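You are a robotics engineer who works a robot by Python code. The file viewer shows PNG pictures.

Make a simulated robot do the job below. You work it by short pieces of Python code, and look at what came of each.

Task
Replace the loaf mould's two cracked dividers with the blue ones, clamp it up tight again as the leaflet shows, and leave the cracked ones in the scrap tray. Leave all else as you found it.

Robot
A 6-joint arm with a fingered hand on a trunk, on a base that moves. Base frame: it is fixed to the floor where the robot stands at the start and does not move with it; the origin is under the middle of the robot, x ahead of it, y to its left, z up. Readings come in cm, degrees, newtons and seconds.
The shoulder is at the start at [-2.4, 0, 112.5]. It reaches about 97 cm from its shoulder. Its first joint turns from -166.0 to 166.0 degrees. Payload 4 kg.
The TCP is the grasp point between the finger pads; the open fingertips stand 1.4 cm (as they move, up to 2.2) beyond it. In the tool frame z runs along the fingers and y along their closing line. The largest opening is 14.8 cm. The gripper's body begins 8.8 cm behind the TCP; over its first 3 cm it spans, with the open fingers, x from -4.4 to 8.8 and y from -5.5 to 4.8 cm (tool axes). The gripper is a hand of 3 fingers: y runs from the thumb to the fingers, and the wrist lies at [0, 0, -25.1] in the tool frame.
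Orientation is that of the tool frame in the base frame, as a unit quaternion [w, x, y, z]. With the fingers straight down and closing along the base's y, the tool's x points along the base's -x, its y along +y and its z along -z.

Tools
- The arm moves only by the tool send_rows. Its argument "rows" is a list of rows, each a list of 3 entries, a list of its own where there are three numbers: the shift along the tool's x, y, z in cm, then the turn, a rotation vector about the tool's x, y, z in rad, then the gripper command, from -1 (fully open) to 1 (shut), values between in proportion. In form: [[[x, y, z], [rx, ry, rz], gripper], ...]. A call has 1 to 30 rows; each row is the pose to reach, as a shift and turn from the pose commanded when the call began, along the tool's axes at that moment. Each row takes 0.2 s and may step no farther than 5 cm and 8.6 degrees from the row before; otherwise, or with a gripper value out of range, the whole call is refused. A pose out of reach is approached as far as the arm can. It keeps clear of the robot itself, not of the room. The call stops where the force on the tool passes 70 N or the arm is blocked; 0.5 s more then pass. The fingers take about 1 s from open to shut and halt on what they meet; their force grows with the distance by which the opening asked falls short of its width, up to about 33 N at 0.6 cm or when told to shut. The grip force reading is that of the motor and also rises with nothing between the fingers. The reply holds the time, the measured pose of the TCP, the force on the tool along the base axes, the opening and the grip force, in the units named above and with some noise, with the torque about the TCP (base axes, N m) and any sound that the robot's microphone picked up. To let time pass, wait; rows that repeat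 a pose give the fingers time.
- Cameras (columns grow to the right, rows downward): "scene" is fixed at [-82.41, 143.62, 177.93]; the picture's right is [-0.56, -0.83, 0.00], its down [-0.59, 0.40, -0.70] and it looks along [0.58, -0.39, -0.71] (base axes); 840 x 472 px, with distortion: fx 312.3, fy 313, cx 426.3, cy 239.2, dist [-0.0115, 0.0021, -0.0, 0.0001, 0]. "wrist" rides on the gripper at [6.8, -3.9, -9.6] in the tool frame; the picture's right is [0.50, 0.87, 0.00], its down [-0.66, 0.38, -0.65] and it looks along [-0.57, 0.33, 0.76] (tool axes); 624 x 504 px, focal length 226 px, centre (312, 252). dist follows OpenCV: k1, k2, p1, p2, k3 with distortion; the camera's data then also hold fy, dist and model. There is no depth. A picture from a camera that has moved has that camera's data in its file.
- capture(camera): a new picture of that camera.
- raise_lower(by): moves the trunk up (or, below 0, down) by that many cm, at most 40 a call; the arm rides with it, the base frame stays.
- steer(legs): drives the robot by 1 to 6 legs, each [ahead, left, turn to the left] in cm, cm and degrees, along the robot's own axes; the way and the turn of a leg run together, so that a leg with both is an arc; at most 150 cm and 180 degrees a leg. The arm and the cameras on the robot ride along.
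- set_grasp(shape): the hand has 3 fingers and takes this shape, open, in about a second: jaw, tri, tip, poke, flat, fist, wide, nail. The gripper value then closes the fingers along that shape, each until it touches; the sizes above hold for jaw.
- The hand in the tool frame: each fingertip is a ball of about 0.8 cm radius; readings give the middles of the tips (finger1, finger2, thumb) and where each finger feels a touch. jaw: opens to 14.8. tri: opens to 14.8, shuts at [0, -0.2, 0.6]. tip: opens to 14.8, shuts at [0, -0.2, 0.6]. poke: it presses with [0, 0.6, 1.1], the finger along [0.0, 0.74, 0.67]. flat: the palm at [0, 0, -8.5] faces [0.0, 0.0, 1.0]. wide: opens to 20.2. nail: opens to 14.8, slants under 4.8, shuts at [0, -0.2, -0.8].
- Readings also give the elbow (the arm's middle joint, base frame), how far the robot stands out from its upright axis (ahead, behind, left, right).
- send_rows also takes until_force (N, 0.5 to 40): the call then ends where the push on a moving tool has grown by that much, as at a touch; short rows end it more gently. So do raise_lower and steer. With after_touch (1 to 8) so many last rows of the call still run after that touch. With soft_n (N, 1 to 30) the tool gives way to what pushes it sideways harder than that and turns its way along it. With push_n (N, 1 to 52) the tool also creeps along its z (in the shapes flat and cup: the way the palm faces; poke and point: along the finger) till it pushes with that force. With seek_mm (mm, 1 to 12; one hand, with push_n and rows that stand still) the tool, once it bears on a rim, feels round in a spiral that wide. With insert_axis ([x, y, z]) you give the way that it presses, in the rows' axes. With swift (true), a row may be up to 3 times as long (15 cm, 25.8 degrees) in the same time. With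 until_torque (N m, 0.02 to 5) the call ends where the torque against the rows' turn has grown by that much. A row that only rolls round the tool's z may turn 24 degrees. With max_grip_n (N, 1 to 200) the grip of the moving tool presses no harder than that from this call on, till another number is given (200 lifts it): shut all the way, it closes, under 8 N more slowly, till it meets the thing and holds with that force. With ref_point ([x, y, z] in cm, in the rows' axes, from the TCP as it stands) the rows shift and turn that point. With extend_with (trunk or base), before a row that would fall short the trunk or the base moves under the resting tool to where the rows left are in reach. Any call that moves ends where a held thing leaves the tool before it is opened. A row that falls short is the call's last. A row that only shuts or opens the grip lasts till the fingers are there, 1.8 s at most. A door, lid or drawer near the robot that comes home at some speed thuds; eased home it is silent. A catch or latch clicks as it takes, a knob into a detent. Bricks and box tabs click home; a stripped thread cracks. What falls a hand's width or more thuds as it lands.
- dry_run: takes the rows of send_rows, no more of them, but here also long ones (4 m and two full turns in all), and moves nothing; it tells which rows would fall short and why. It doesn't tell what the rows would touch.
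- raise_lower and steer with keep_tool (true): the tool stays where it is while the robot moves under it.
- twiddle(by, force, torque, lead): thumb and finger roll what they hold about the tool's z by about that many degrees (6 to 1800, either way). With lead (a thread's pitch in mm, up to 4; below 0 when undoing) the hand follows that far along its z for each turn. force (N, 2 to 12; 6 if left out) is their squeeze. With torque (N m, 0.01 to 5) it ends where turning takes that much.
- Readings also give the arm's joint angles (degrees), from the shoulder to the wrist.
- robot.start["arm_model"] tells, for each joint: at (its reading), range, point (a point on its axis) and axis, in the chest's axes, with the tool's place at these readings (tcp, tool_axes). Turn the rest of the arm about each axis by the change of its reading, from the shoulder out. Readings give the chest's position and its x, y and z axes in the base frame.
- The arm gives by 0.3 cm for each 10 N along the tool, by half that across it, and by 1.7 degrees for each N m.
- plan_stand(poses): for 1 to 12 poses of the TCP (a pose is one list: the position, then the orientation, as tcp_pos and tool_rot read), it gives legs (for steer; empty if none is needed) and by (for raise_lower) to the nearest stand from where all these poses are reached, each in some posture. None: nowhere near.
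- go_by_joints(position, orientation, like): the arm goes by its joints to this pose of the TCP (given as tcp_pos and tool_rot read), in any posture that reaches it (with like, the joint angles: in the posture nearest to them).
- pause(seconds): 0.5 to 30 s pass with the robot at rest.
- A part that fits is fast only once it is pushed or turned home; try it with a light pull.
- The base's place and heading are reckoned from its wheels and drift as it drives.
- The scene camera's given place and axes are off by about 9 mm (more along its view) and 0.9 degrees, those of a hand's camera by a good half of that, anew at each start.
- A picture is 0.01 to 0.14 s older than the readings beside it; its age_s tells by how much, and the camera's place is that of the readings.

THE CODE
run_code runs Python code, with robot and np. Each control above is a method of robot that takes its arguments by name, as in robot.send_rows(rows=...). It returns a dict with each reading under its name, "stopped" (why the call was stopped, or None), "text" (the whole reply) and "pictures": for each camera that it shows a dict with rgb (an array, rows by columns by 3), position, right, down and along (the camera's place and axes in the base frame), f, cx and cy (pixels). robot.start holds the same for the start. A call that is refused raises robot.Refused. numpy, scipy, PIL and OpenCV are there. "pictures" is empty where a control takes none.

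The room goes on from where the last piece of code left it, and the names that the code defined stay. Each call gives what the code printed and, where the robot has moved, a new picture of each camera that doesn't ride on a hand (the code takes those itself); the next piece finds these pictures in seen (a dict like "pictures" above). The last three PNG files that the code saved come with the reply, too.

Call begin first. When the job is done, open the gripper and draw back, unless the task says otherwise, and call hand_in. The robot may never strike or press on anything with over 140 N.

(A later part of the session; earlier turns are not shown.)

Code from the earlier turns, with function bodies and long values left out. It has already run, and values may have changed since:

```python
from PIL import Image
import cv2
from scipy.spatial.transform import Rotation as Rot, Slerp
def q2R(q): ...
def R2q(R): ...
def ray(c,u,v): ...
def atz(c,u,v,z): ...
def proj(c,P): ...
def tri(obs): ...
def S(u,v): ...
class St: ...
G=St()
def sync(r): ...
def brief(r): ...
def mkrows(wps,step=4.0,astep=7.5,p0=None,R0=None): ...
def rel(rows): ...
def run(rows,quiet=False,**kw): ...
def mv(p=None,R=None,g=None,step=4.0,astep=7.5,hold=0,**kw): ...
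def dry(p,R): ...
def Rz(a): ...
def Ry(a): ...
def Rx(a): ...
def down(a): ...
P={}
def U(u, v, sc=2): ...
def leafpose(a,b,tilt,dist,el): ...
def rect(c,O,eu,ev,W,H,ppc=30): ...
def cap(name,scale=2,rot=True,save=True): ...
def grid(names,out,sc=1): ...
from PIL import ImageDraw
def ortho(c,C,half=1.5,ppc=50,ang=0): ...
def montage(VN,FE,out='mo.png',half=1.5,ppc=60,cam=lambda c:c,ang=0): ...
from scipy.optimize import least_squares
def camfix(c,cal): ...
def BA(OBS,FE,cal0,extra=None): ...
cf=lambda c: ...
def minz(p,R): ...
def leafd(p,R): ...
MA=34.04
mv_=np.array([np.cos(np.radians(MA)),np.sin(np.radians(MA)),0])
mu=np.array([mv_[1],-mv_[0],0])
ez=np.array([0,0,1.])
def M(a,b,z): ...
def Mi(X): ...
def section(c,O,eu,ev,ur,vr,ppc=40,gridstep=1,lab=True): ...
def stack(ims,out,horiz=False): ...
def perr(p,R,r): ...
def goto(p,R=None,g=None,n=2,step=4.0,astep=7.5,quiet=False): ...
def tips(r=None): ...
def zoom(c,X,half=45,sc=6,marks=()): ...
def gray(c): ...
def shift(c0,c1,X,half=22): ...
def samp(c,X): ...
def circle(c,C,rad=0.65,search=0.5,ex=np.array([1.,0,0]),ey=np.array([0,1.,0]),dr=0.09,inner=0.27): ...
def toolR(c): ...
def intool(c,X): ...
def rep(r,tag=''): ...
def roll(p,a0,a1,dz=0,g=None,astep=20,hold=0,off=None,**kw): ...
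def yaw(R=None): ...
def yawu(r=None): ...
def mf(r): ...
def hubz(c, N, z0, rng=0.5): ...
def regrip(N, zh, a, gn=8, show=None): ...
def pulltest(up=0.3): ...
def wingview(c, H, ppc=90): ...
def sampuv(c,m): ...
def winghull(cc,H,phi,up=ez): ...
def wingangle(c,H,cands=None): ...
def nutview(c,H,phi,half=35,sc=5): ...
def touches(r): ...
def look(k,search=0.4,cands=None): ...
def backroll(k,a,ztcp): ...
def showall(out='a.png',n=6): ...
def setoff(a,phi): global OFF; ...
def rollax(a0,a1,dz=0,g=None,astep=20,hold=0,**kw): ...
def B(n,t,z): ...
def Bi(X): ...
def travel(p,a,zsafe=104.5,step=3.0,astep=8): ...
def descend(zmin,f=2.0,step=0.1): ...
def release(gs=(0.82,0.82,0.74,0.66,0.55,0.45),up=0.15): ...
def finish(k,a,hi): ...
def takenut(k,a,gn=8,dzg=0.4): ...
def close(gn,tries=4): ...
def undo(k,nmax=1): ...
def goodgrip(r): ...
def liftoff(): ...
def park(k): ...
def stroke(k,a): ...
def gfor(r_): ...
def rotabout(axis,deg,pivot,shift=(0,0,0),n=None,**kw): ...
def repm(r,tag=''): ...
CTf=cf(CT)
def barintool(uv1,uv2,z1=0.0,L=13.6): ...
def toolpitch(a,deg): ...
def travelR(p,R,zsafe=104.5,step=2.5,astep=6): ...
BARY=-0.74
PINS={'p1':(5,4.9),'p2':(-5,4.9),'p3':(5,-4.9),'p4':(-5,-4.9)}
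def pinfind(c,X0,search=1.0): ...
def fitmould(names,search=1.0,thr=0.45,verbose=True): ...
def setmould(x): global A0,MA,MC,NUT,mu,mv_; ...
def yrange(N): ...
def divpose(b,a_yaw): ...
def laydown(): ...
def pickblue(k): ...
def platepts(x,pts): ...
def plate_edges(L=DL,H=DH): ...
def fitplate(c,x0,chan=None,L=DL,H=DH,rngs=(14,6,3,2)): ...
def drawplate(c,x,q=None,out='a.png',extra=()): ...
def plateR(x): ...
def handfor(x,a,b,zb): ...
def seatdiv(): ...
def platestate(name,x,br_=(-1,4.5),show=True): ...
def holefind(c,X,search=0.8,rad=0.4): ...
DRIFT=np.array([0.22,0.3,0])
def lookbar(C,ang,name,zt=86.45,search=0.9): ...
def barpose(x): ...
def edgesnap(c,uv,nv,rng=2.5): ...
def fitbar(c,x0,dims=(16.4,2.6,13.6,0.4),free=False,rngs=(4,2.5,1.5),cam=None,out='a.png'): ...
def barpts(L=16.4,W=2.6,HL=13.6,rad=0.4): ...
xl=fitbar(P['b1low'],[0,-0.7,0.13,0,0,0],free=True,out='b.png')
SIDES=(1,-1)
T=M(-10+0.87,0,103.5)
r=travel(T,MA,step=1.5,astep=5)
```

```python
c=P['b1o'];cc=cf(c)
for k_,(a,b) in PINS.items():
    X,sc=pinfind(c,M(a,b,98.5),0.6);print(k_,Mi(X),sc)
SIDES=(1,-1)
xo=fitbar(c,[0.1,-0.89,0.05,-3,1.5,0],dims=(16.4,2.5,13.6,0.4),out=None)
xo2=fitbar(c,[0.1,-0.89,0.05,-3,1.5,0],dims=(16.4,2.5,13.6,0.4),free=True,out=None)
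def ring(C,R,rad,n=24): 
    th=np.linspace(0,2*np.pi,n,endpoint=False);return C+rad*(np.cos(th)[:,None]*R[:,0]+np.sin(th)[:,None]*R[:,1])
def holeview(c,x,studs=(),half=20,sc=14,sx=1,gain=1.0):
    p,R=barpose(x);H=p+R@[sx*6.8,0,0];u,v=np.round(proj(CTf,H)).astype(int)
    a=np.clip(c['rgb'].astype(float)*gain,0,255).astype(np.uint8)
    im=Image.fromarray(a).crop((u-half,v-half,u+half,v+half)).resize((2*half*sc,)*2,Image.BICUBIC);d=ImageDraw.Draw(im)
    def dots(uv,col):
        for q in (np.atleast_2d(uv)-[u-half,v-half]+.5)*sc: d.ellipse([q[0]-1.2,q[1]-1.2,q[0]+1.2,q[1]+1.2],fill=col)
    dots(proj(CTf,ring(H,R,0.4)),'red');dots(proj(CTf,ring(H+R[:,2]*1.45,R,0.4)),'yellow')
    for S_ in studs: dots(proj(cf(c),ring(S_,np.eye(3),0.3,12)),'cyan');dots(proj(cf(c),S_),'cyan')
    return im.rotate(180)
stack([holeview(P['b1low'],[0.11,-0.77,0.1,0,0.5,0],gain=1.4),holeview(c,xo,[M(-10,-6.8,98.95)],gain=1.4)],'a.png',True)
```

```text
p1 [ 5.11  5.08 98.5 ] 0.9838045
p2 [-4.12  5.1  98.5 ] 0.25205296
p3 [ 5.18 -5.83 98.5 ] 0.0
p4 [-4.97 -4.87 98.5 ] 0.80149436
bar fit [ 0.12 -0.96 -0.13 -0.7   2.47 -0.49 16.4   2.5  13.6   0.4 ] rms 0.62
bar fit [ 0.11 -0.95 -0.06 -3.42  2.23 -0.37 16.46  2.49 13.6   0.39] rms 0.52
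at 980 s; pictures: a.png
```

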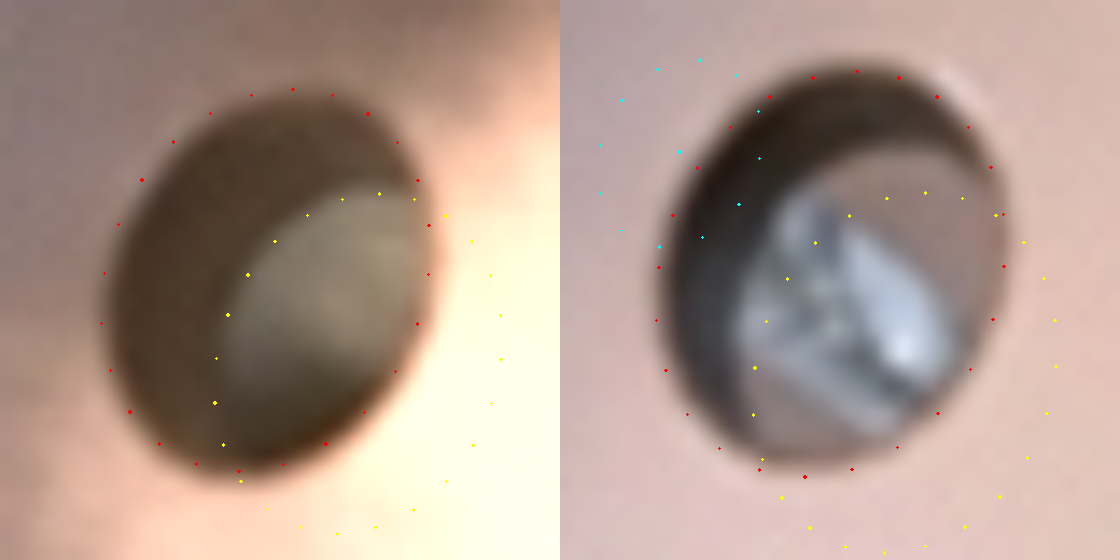

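```python
def fitbar2(c,x0,W=2.49,L=16.44,rad=0.405,rngs=(3,2,1.2),wb=4.0):
    x=np.array(x0,float)
    X,N,tag=barpts(L,W,13.6,rad)
    th=np.linspace(0,2*np.pi,48,endpoint=False);Xb=np.stack([6.8+rad*np.cos(th),rad*np.sin(th),1.45+0*th],1);Nb=np.stack([np.cos(th),np.sin(th),0*th],1)
    for rng in rngs:
        p,R=barpose(x);top=proj(CTf,ring(p+R@[6.8,0,0],R,rad,48)).astype(np.float32)
        vis=np.array([cv2.pointPolygonTest(top,tuple(map(float,q)),True)>2.2 for q in proj(CTf,p+Xb@R.T)])
        XX=np.concatenate([X,Xb[vis]]);NN=np.concatenate([N,Nb[vis]]);ww=np.concatenate([np.where(tag=='h',1.5,0.6),np.full(vis.sum(),wb)])
        pr=lambda x:proj(CTf,barpose(x)[0]+XX@barpose(x)[1].T)
        a=pr(x);T=np.cross(NN,[0,0,1.]);b=proj(CTf,p+(XX+T*0.01)@R.T)-a;b/=np.linalg.norm(b,axis=1)[:,None];nv=b[:,::-1]*[1,-1]
        t,w=edgesnap(c,a,nv,rng);tgt=a+nv*t[:,None];w=np.clip(w/0.25,0,1)*ww
        o=least_squares(lambda y:((pr(y)-tgt)*nv).sum(1)*w,x,loss='soft_l1',f_scale=1.0);x=o.x
    print('bar',np.round(x,2),'rms %.2f'%np.sqrt(np.mean(o.fun**2)),'nb',vis.sum())
    return x
xf=fitbar2(P['b1low'],[0.11,-0.77,0.1,0,0.5,0])
xb=fitbar2(P['b1o'],[0.1,-0.93,0.05,-5.5,0,-0.3])
stack([holeview(P['b1low'],xf,gain=1.4),holeview(P['b1o'],xb,[M(-10,-6.8,98.95)],gain=1.4)],'a.png',True)
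```

```text
bar [ 0.1  -0.79  0.13 -1.07  0.45  0.03] rms 0.64 nb 17
bar [ 0.09 -0.93  0.07 -5.99  1.14 -0.15] rms 0.67 nb 19
at 980 s; pictures: a.png
```

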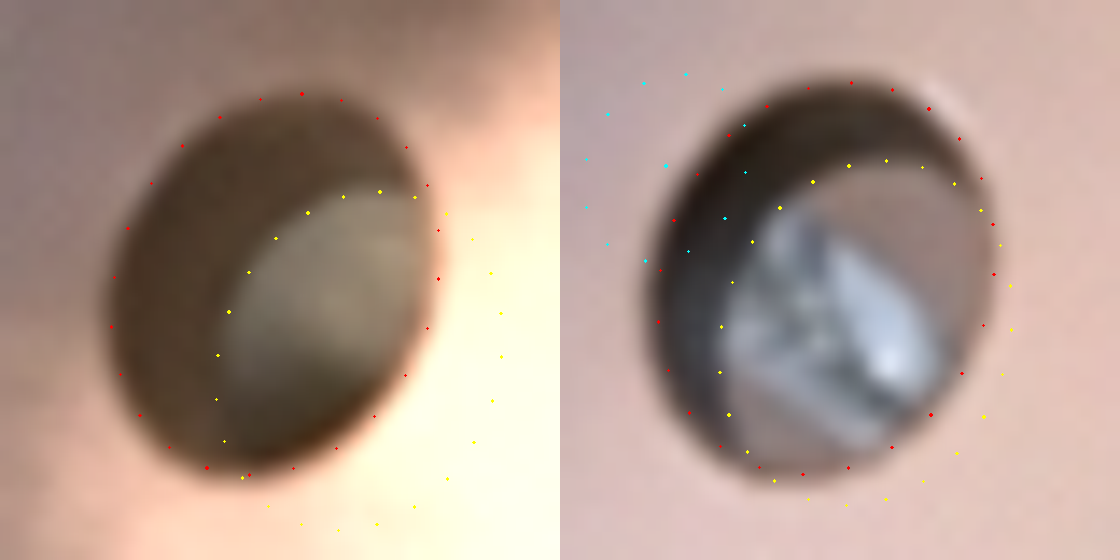

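```python
BIAS=np.array([0,0,0,-1.0,0.45,0])
def toolfor(xb,C,ya):
    p,R=barpose(xb-BIAS);Rt=down(ya)@R.T;return np.array(C)-Rt@p,Rt
def barworld(c,xb):
    p,R=barpose(xb-BIAS);Rt=toolR(c);return c['tp']+Rt@p,Rt@R
def barcheck(name,a0,xb,near=-6.8):
    c=cap(name);sync(G.last);x=fitbar2(c,xb);p,R=barworld(c,x)
    for sx in(1,-1): print(' hole bottom',sx,Mi(p+R@[sx*6.8,0,1.45]))
    print(' bar axis z in mould',R[:,2]@mu,R[:,2]@mv_)
    for k_,(a,b) in PINS.items():
        X,sc=pinfind(c,M(a,b,98.5),0.5)
        if sc>0.5: print(' ',k_,Mi(X)-[a,b,0],'%.2f'%sc)
    holeview(c,x,[M(a0,near,98.95)],gain=1.3).save('a.png')
    return x
sync(G.last)
p_,R_=toolfor(xb,M(-10,0,100.9),MA)
r=goto(p_,R_,step=0.6,astep=1.5);rep(r)
xb=barcheck('b1h',-10,xb)
```

```text
goto err [-0.08  0.04  0.1 ] [-0.14 -0.23 -0.37] F [0.3, -1.1, -0.4] None
 pos [46.68, 11.89, 100.79] yaw 34.2 F [0.3, -1.1, -0.4] T [-0.01, 0.01, 0.01] w 2.8 ff 14.3 touch [[0.55, 0.53, 0.44], [-0.57, 0.59, 0.6], [0.09, -2.2, 0.6]]  
bar [ 0.08 -0.93  0.07 -5.82  1.21 -0.05] rms 0.55 nb 19
 hole bottom 1 [-9.91 -6.76 99.38]
 hole bottom -1 [-9.99  6.84 99.33]
 bar axis z in mould -0.0008251878113692578 -0.003838593734821114
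  p1 [-0.26 -0.1  98.5 ] 0.81
  p4 [ 0.1   0.11 98.5 ] 0.92
at 984 s; pictures: scene, b1h.png, a.png
```

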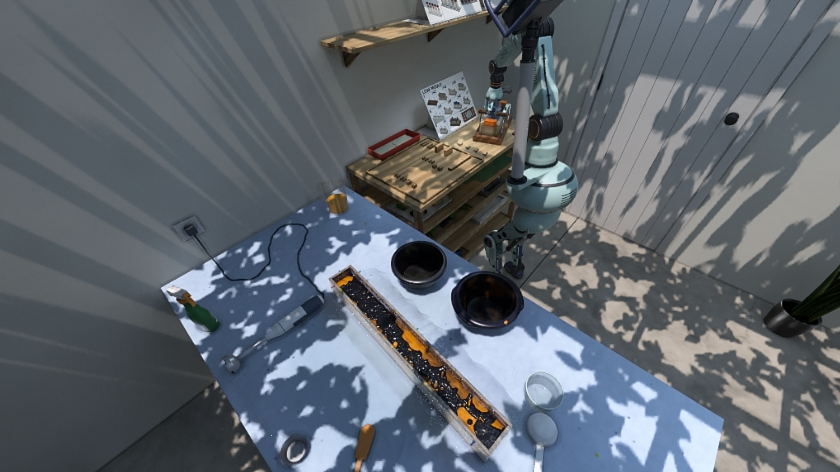

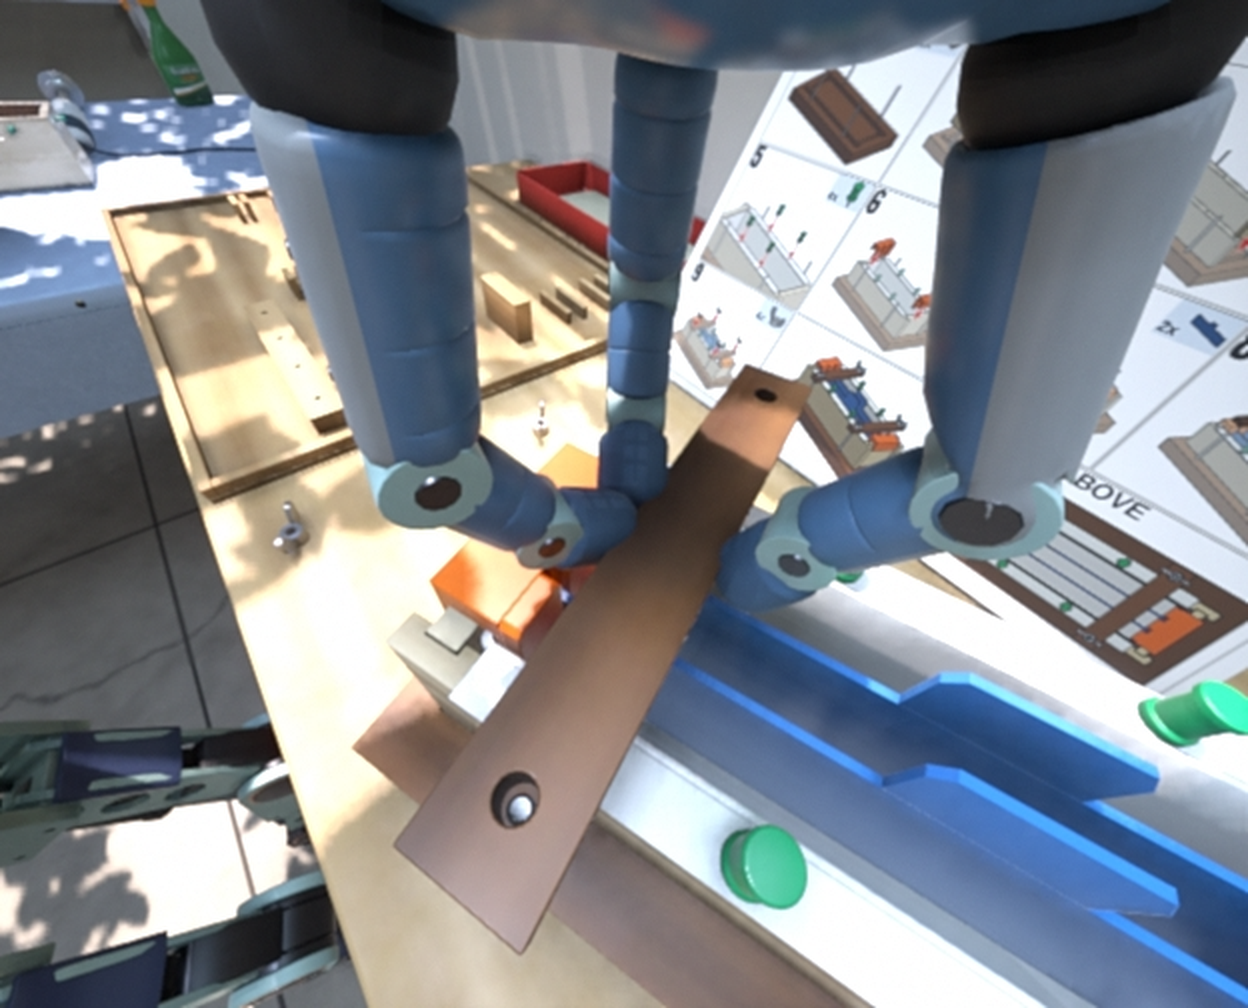

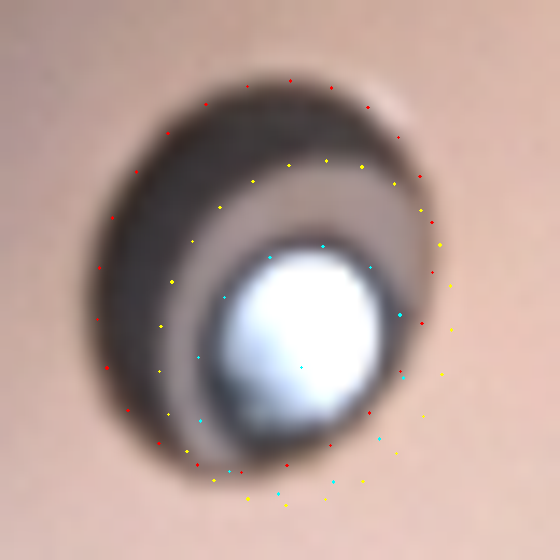

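```python
p0=G.p.copy();R0=G.R.copy()
rows=[(p0-0.06*mu-ez*d,R0,1.0) for d in (0.05,0.15,0.3,0.4,0.5,0.6,0.7,0.8,0.8,0.8)]
r=run(rows,quiet=True,until_force=3);repm(r)
xb=barcheck('b1h',-10,xb)
```

```text
M [-11.05   0.1  100.02] F(a,b,z) [ 1.53 -0.08  0.19] T [ 0.01 -0.01  0.01] w 2.8 ff 14.3 [[0.44, 0.56, 0.39], [-0.48, 0.49, 0.45], [0.03, -2.19, 0.56]]  
bar [ 0.08 -0.94  0.06 -6.35  1.31  0.13] rms 0.49 nb 19
 hole bottom 1 [-10.11  -6.79  98.6 ]
 hole bottom -1 [-10.14   6.81  98.55]
 bar axis z in mould -0.008952707481041473 -0.0035418334778405634
  p4 [-0.06 -0.09 98.5 ] 0.99
at 986 s; pictures: scene, b1h.png, a.png
```

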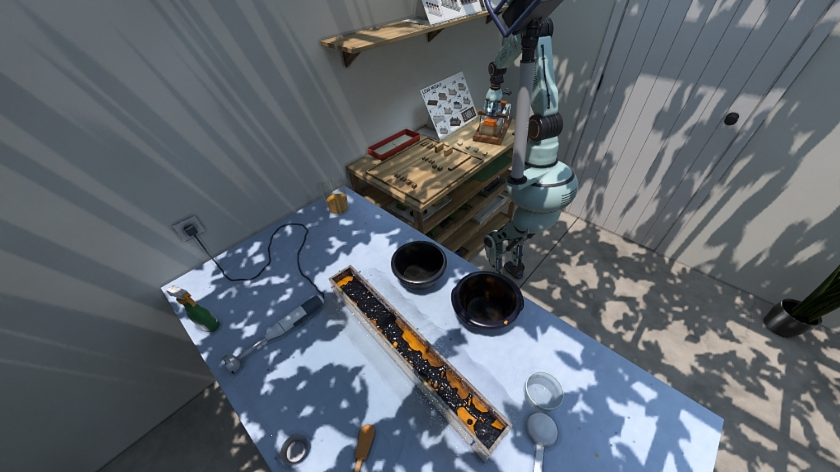

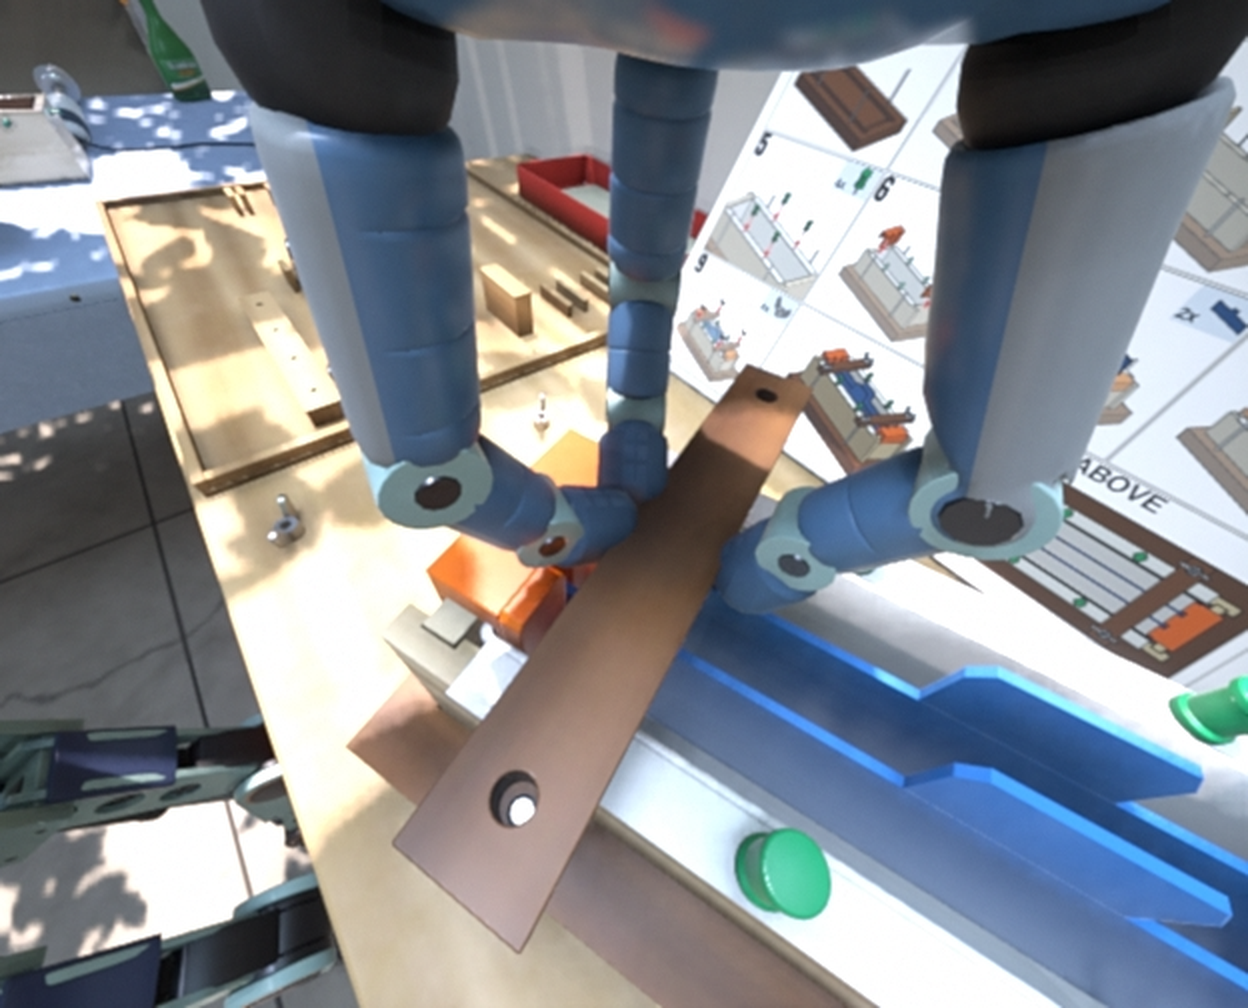

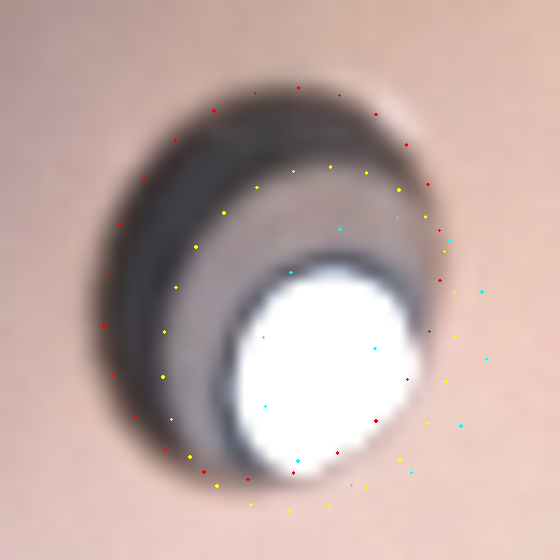

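```python
p0=G.p.copy();R0=G.R.copy()
rows=[(p0+0.06*mu-ez*d,R0,1.0) for d in (0.05,0.15,0.3,0.4,0.5,0.6,0.7,0.7,0.7)]
r=run(rows,quiet=True,until_force=3);repm(r)
xb=barcheck('b1h',-10,xb)
```

```text
M [-10.87   0.14  99.25] F(a,b,z) [-0.57 -1.31 -0.69] T [-0.01  0.02 -0.01] w 2.8 ff 14.2 [[0.51, 0.58, 0.39], [-0.53, 0.59, 0.46], [-0.01, -2.22, 0.62]]  
bar [ 0.12 -0.95 -0.06 -8.25  2.23 -0.22] rms 1.03 nb 19
 hole bottom 1 [-9.93 -6.8  98.07]
 hole bottom -1 [-10.06   6.79  97.79]
 bar axis z in mould -0.04229289634950046 -0.02095306299463537
  p4 [ 0.06 -0.   98.5 ] 0.88
at 989 s; pictures: scene, b1h.png, a.png
```

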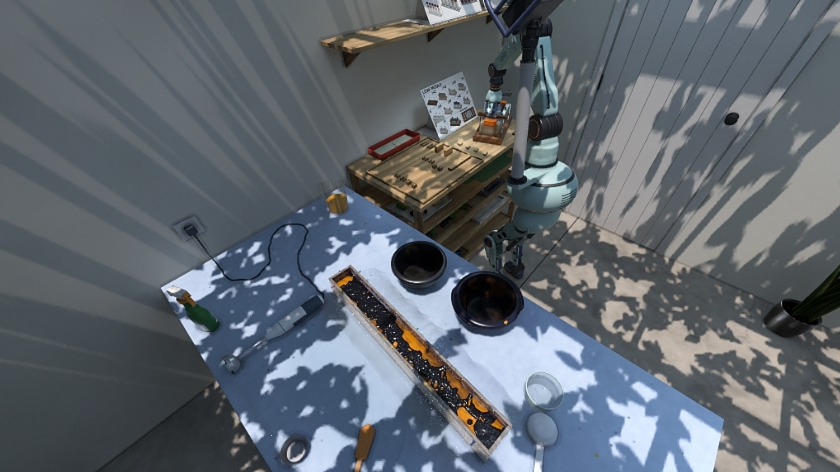

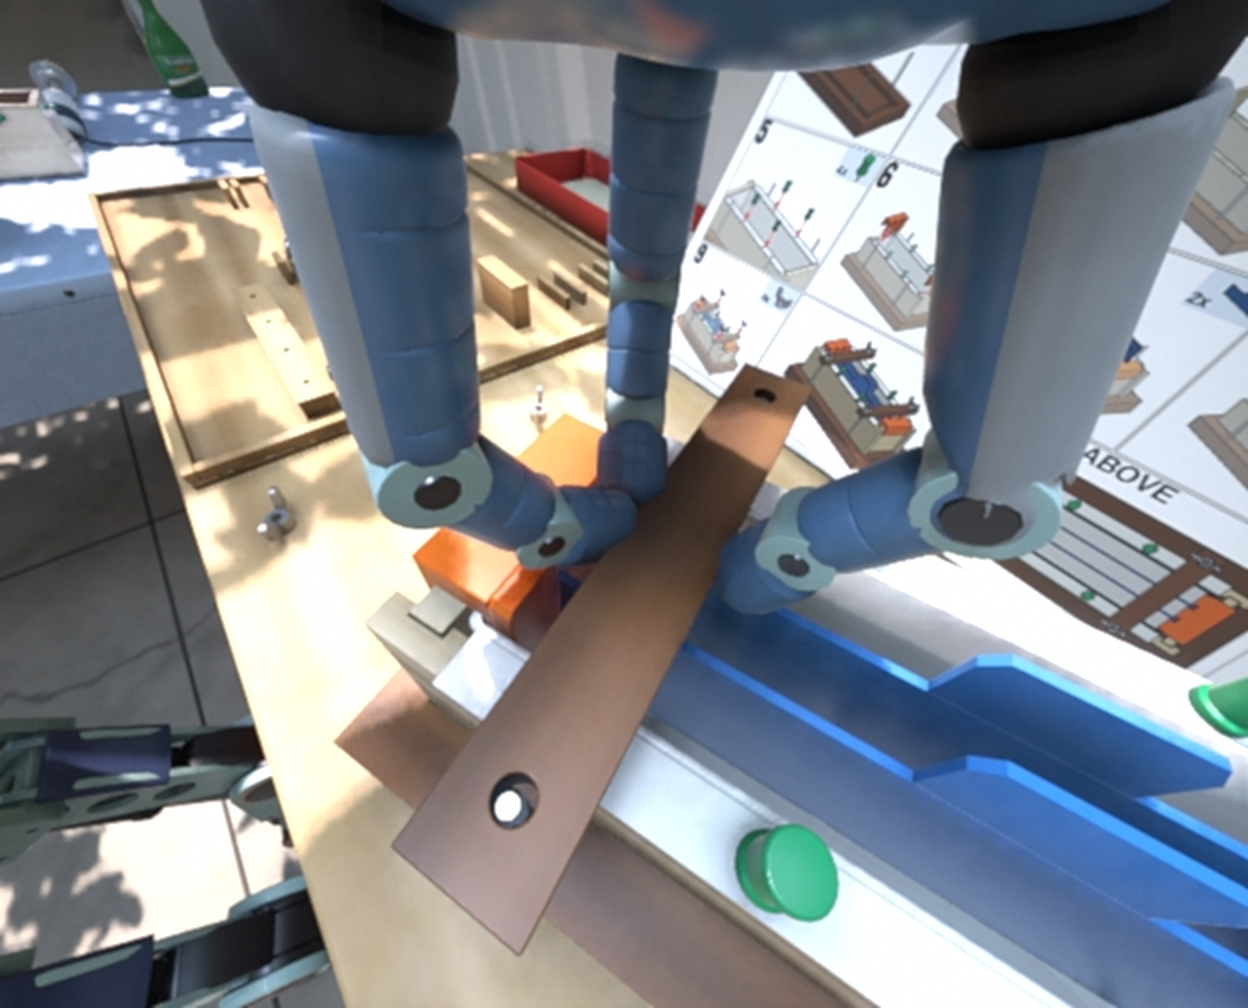

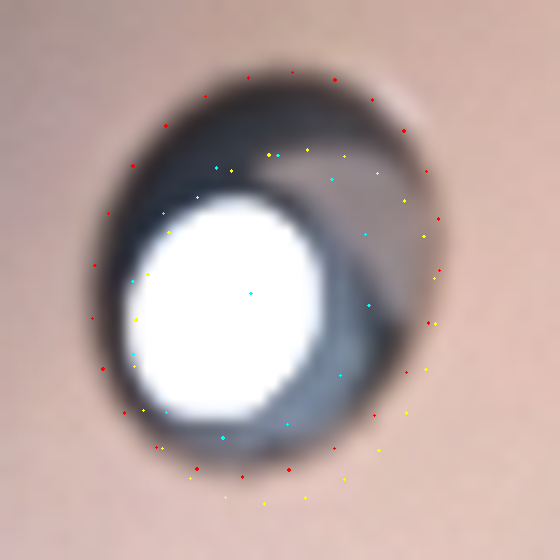

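```python
p0=G.p.copy()-0.04*mu+0.04*mv_;R0=G.R.copy()
rows=[(p0+ez*u,R0,g) for u,g in ((0,0.85),(0,0.75),(0.05,0.68),(0.1,0.6),(0.15,0.55),(0.2,0.5),(0.25,0.42),(0.3,0.35),(0.3,0.25),(0.3,0.25))]
r=run(rows,quiet=True);repm(r);print(r['fingertips']);print(r['text'][-300:])
c=cap('b1r')
```

```text
M [-11.02   0.15  99.55] F(a,b,z) [-0.38 -0.25 -0.07] T [ 0.07  0.03 -0.01] w 5.63 ff 0.1 None  
[[3.11, 1.77, 0.6], [-3.15, 1.77, 0.55], [-0.02, -3.58, 0.58]]
nts allow a turn about the tool's z of: [310.0, -30.0]
trunk travel left (down, up): [-27.6, 4.1]
robot x, y, heading: [3.89, 23.42, 0.3]
stands out: [47.2, 27.7, 33.9, 26.0]
chest position: [-1.32, 23.67, 113.11]
chest axes: [[0.9914, 0.0042, -0.1311], [-0.0042, 1.0, 0.0], [0.1311, 0.0006, 0.9914]]
at 992 s; pictures: scene, b1r.png
```

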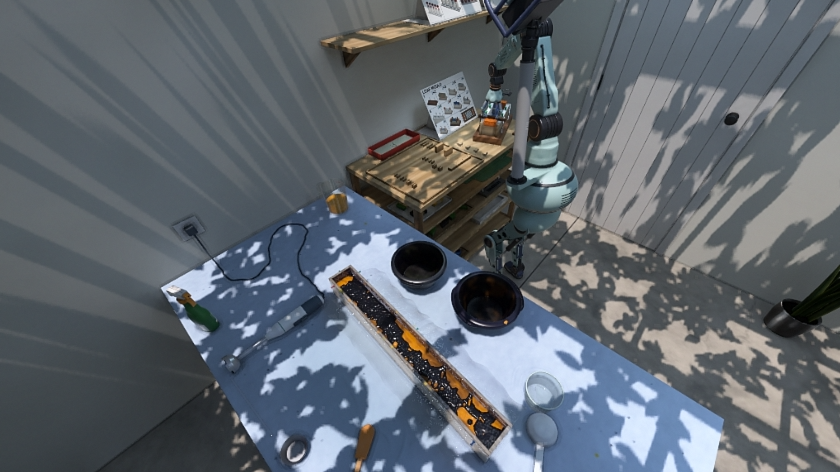

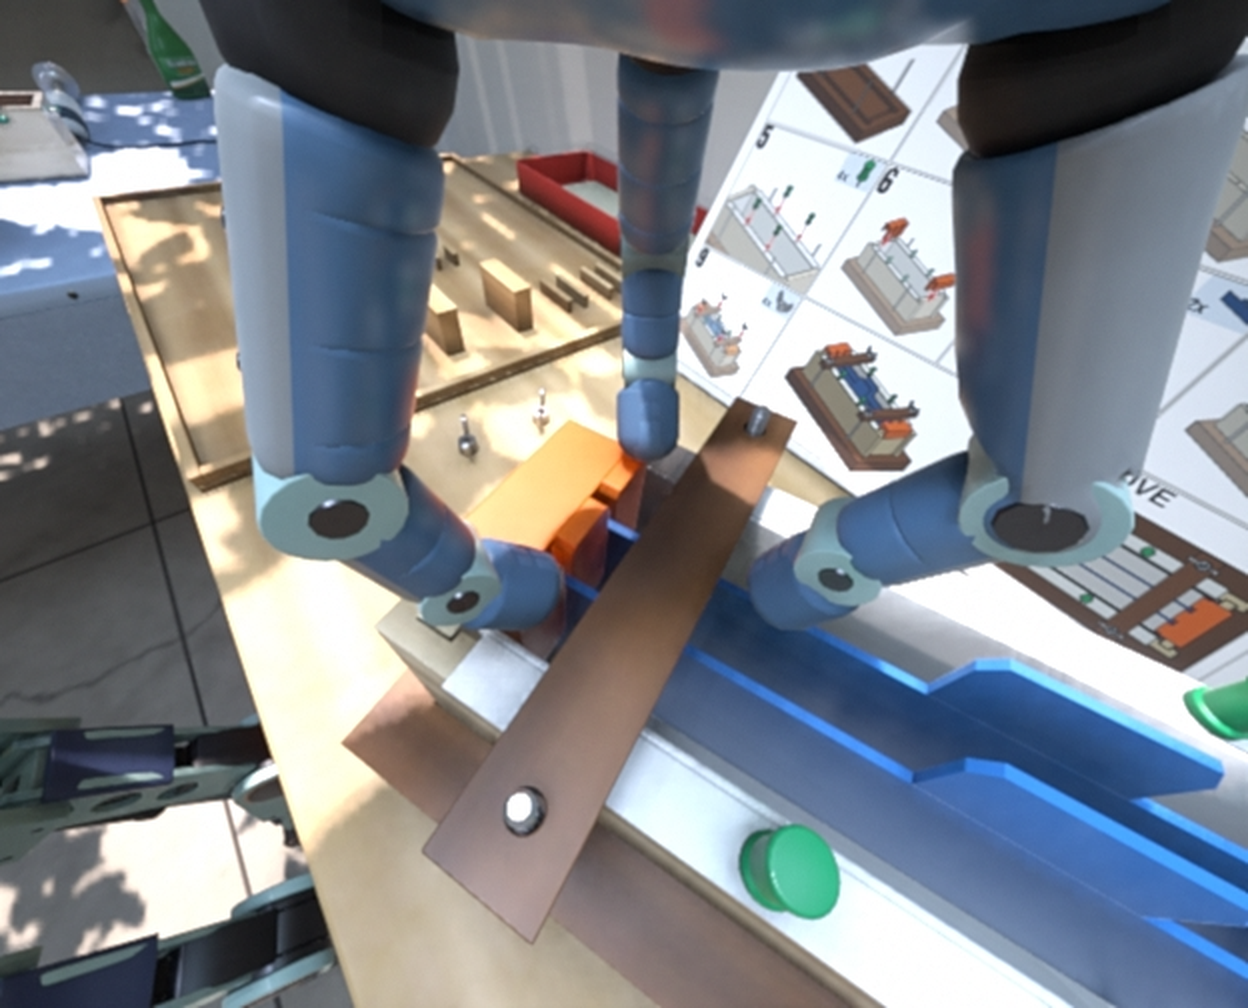

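```python
c=P['b1r'];x=fitbar(c,[0.1,-0.95,1.45,-5,0,0],dims=(16.44,2.49,13.6,0.4),out=None)
p,R=barpose(x);Rt=toolR(c)
for sx in(1,-1): print(Mi(c['tp']+Rt@(p+R@[sx*6.8,0,0])))
sync(G.last)
r=mv(G.p+[0,0,5],down(MA),step=1.5,quiet=True)
ya=MA-90;T=M(9.5,0,113.7)-down(ya)@CTf['position'];print(T)
r=travel(T,ya);c=cap('rc')
section(cf(c),M(0,0,96.6),mu,mv_,(6,17),(-7,7),ppc=60,gridstep=0).save('a.png')
```

```text
bar fit [ 0.14 -0.92  1.38 -1.36  2.12 -0.21 16.44  2.49 13.6   0.4 ] rms 0.60
[-9.96 -6.76 98.43]
[-10.04   6.83  98.07]
[ 64.39  -9.18 104.48]
t 996.9 pos [64.06, -8.72, 104.64] F [0.1, 0.5, -0.3] T [-0.03, -0.02, 0.01] w 5.66 ff 0.1 stop None
   | out of reach, approached as far as the arm can: row 13 (row 13: the arm is stretched; short by 0.5 cm and 1.0 degrees)
at 997 s; pictures: scene, rc.png, a.png
```

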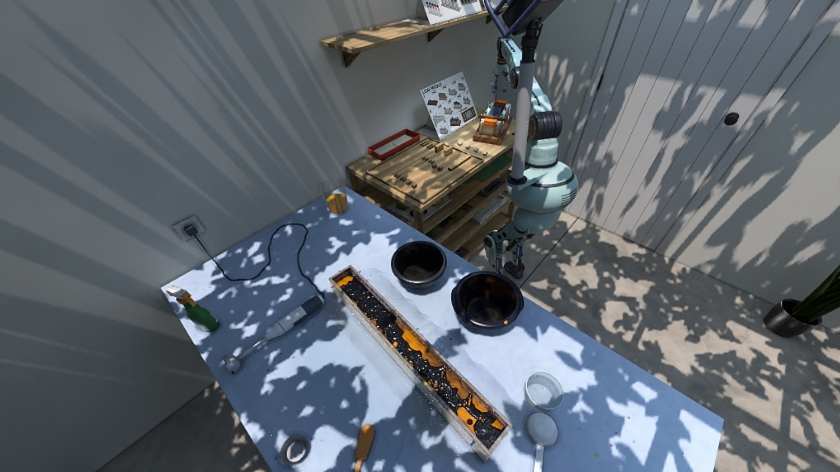

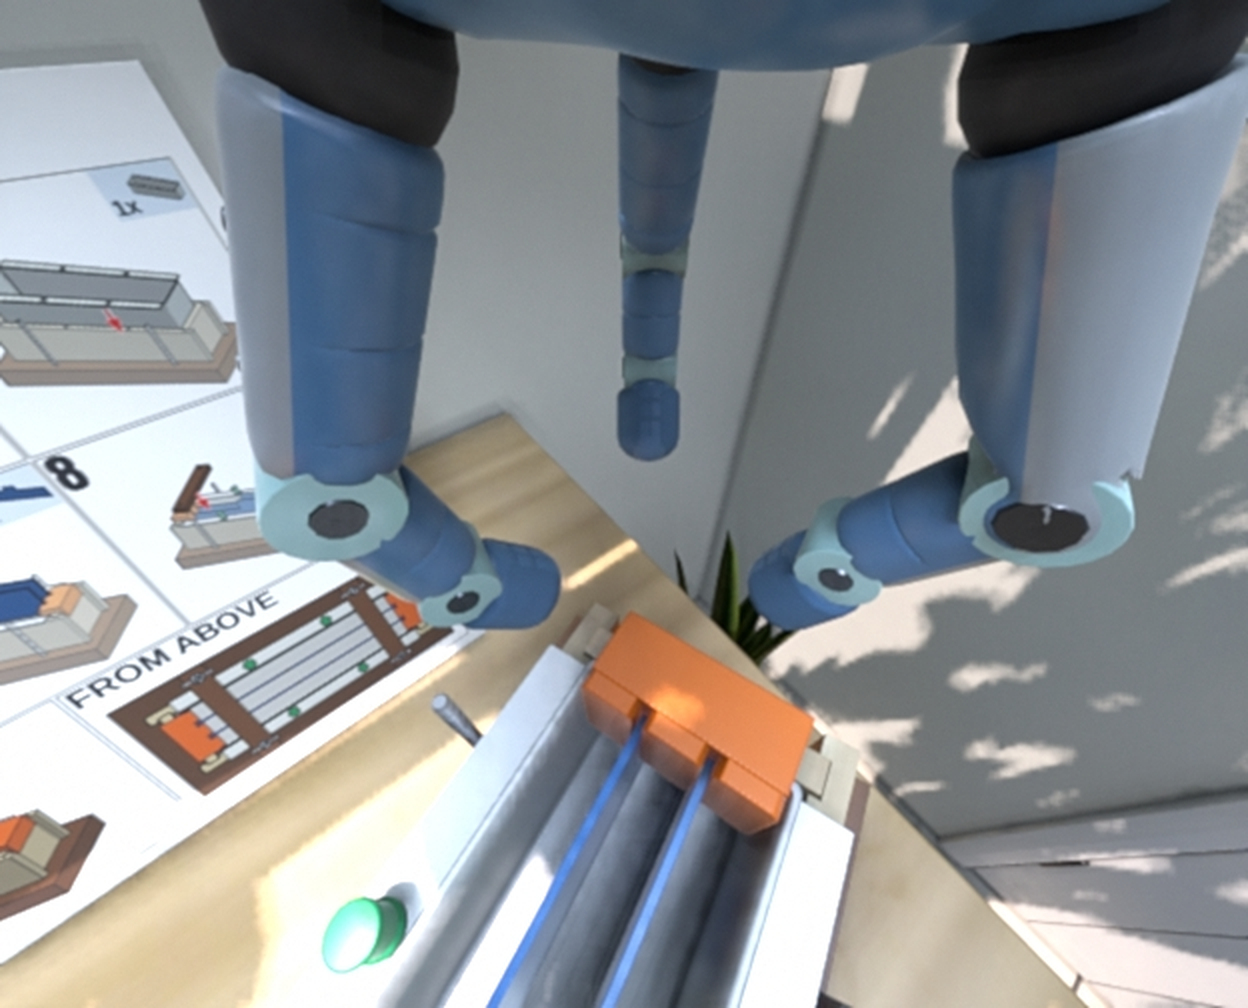

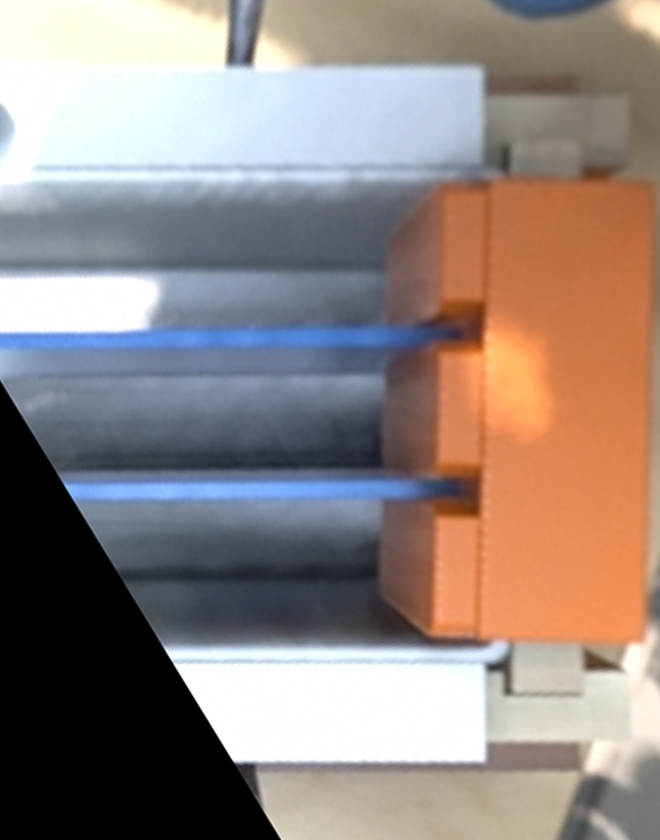

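```python
C2=B(37.5,-21.3,86.45)+DRIFT;print(C2,Mi(C2))
ya=-75;T=C2-down(ya)@np.array([0,BARY,0]);T[2]=97
r=travel(T,ya);rep(r)
C2b,ang2=lookbar(C2,105,'b2');print(C2b,ang2)
```

```text
[ 41.96 -10.57  86.45] [  5.12 -16.34  86.45]
 pos [42.62, -10.73, 96.89] yaw -74.9 F [0.0, 0.0, -0.4] T [0.03, 0.01, 0.0] w 5.66 ff 0.2 touch None  
holes [(array([40.28, -3.96, 86.45]), np.float32(0.78399545)), (array([ 43.7 , -17.07,  86.45]), np.float32(0.88983417))] len 13.545431581277478
[ 41.99 -10.51  86.45] 104.62426397437473
at 1001 s; pictures: scene, b2.png, a.png
```

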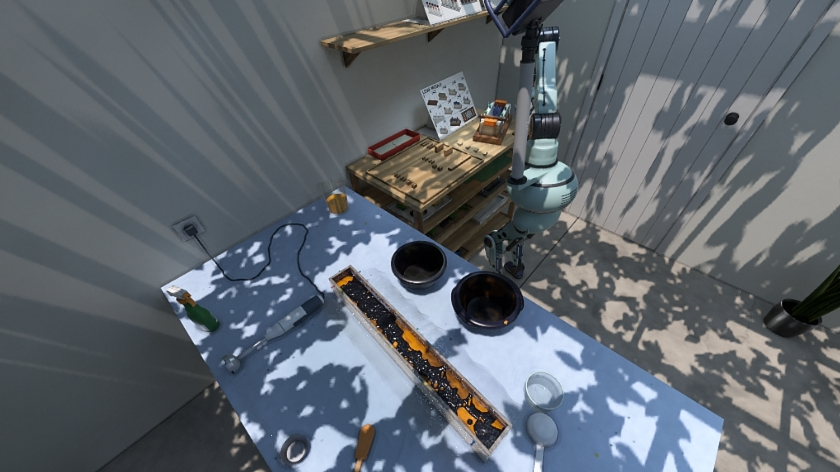

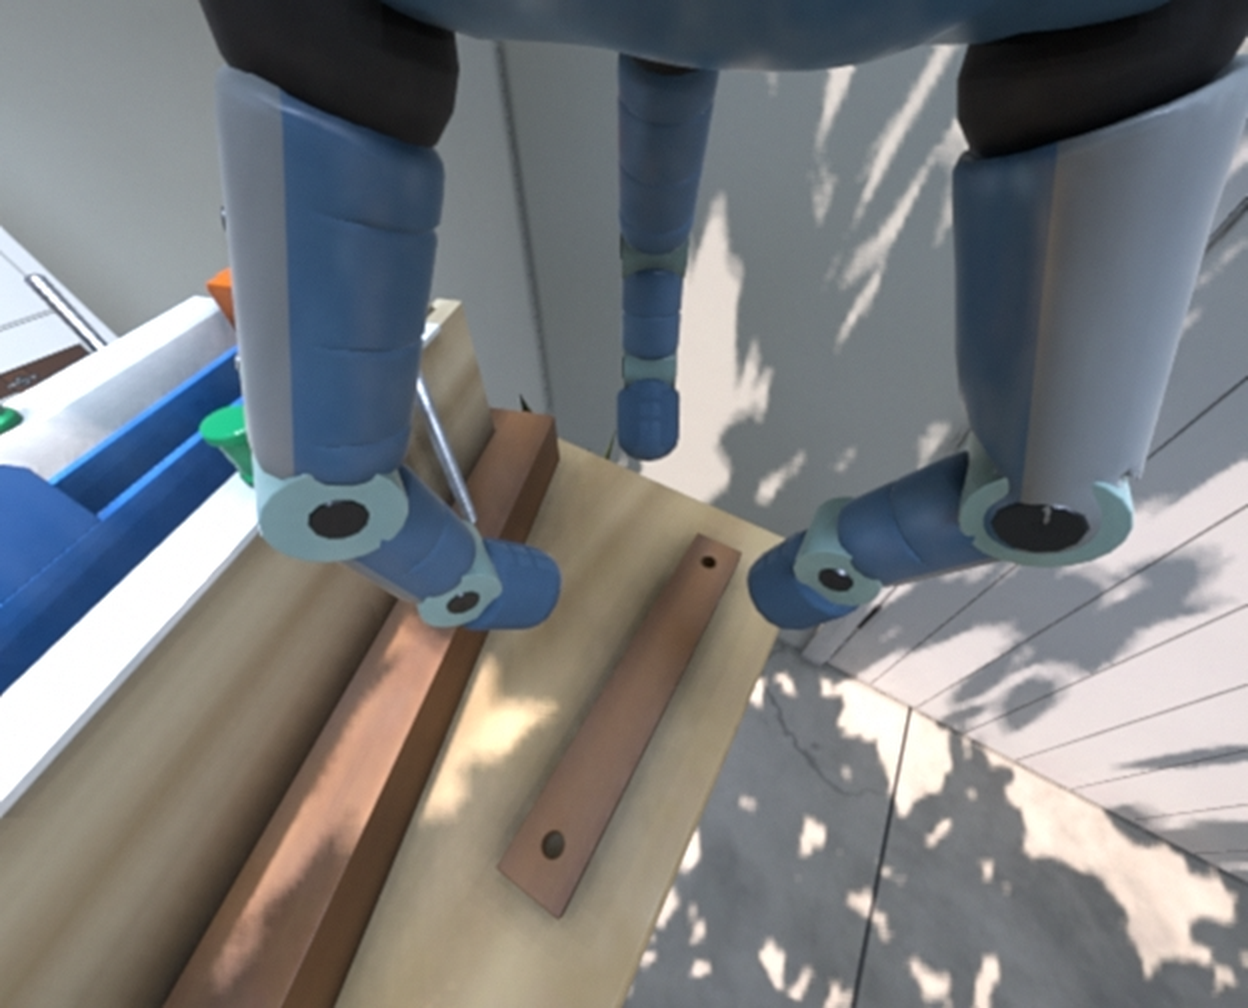

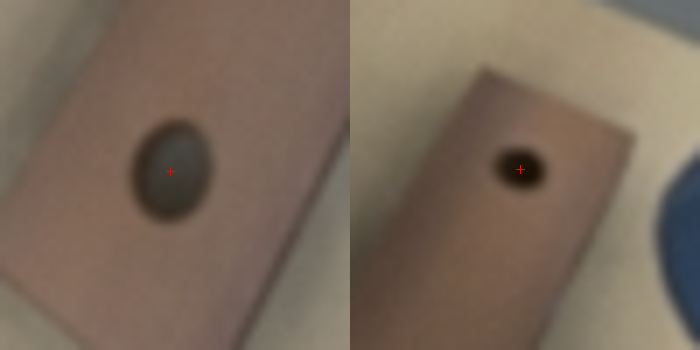

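```python
ya=ang2-180;R1=down(ya);tp=C2b-R1@np.array([0,-0.8,0])
r=mv([tp[0],tp[1],88.5],R1,g=gfor(3.9),step=0.5,hold=1,until_force=4,quiet=True);rep(r)
if not r['stopped']:
    C2b,ang2=lookbar(C2b,ang2,'b2',search=0.5);print(C2b,ang2)
    ya=ang2-180;R1=down(ya);tp=C2b-R1@np.array([0,-0.8,0])
    r=mv([tp[0],tp[1],86.58],R1,step=0.3,hold=2,until_force=4,quiet=True);rep(r,'low')
    c=cap('b2low',save=False);xf=fitbar2(c,[0.0,-0.8,0.13,0,0.5,0])
    if not r['stopped']:
        r=mv(g=1,hold=6,quiet=True,max_grip_n=14);rep(r,'grip');print(r['fingertips'])
        r=mv(G.p+[0,0,2.0],step=0.4,hold=2,quiet=True,until_force=6);rep(r,'up');print(r['fingertips'])
        c=cap('b2up');xb=fitbar2(c,[0.0,-0.9,0.1,-4,0.5,0]);holeview(c,xb,gain=1.4).save('a.png')
```

```text
pos [42.67, -10.04, 88.54] yaw -75.6 F [-0.2, -0.6, 1.0] T [0.01, -0.03, -0.01] w 6.32 ff 0.0 touch None  
holes [(array([40.3 , -3.93, 86.45]), np.float32(0.79787534)), (array([ 43.72, -17.11,  86.45]), np.float32(0.9606832))] len 13.616835217577307
[ 42.01 -10.52  86.45] 104.5623027886227
low pos [42.85, -10.24, 86.4] yaw -75.6 F [0.21, -0.03, 0.33] T [0.02, 0.03, 0.0] w 6.32 ff 0.1 touch None  
bar [-0.01 -0.95  0.01 -1.23  0.78 -0.35] rms 0.94 nb 18
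grip pos [42.86, -10.24, 86.39] yaw -75.6 F [0.01, 0.06, -0.09] T [0.01, 0.0, 0.0] w 3.23 ff 13.9 touch [[1.12, 0.71, 0.43], [-1.14, 0.66, 0.23], [0.01, -1.84, 0.53]]  
[[1.09, 1.21, 0.19], [-1.07, 1.22, 0.16], [0.02, -2.45, 0.57]]
up pos [42.88, -10.26, 88.55] yaw -75.6 F [0.55, -0.21, -0.48] T [0.02, 0.01, 0.01] w 3.22 ff 13.8 touch [[1.05, 0.73, 0.43], [-1.05, 0.77, 0.32], [-0.01, -1.91, 0.5]]  
[[1.09, 1.21, 0.19], [-1.07, 1.22, 0.16], [0.02, -2.45, 0.57]]
bar [ 0.05 -0.76  0.07 -5.27 -0.5  -0.76] rms 0.66 nb 19
at 1013 s; pictures: scene, b2.png, b2up.png, a.png
```

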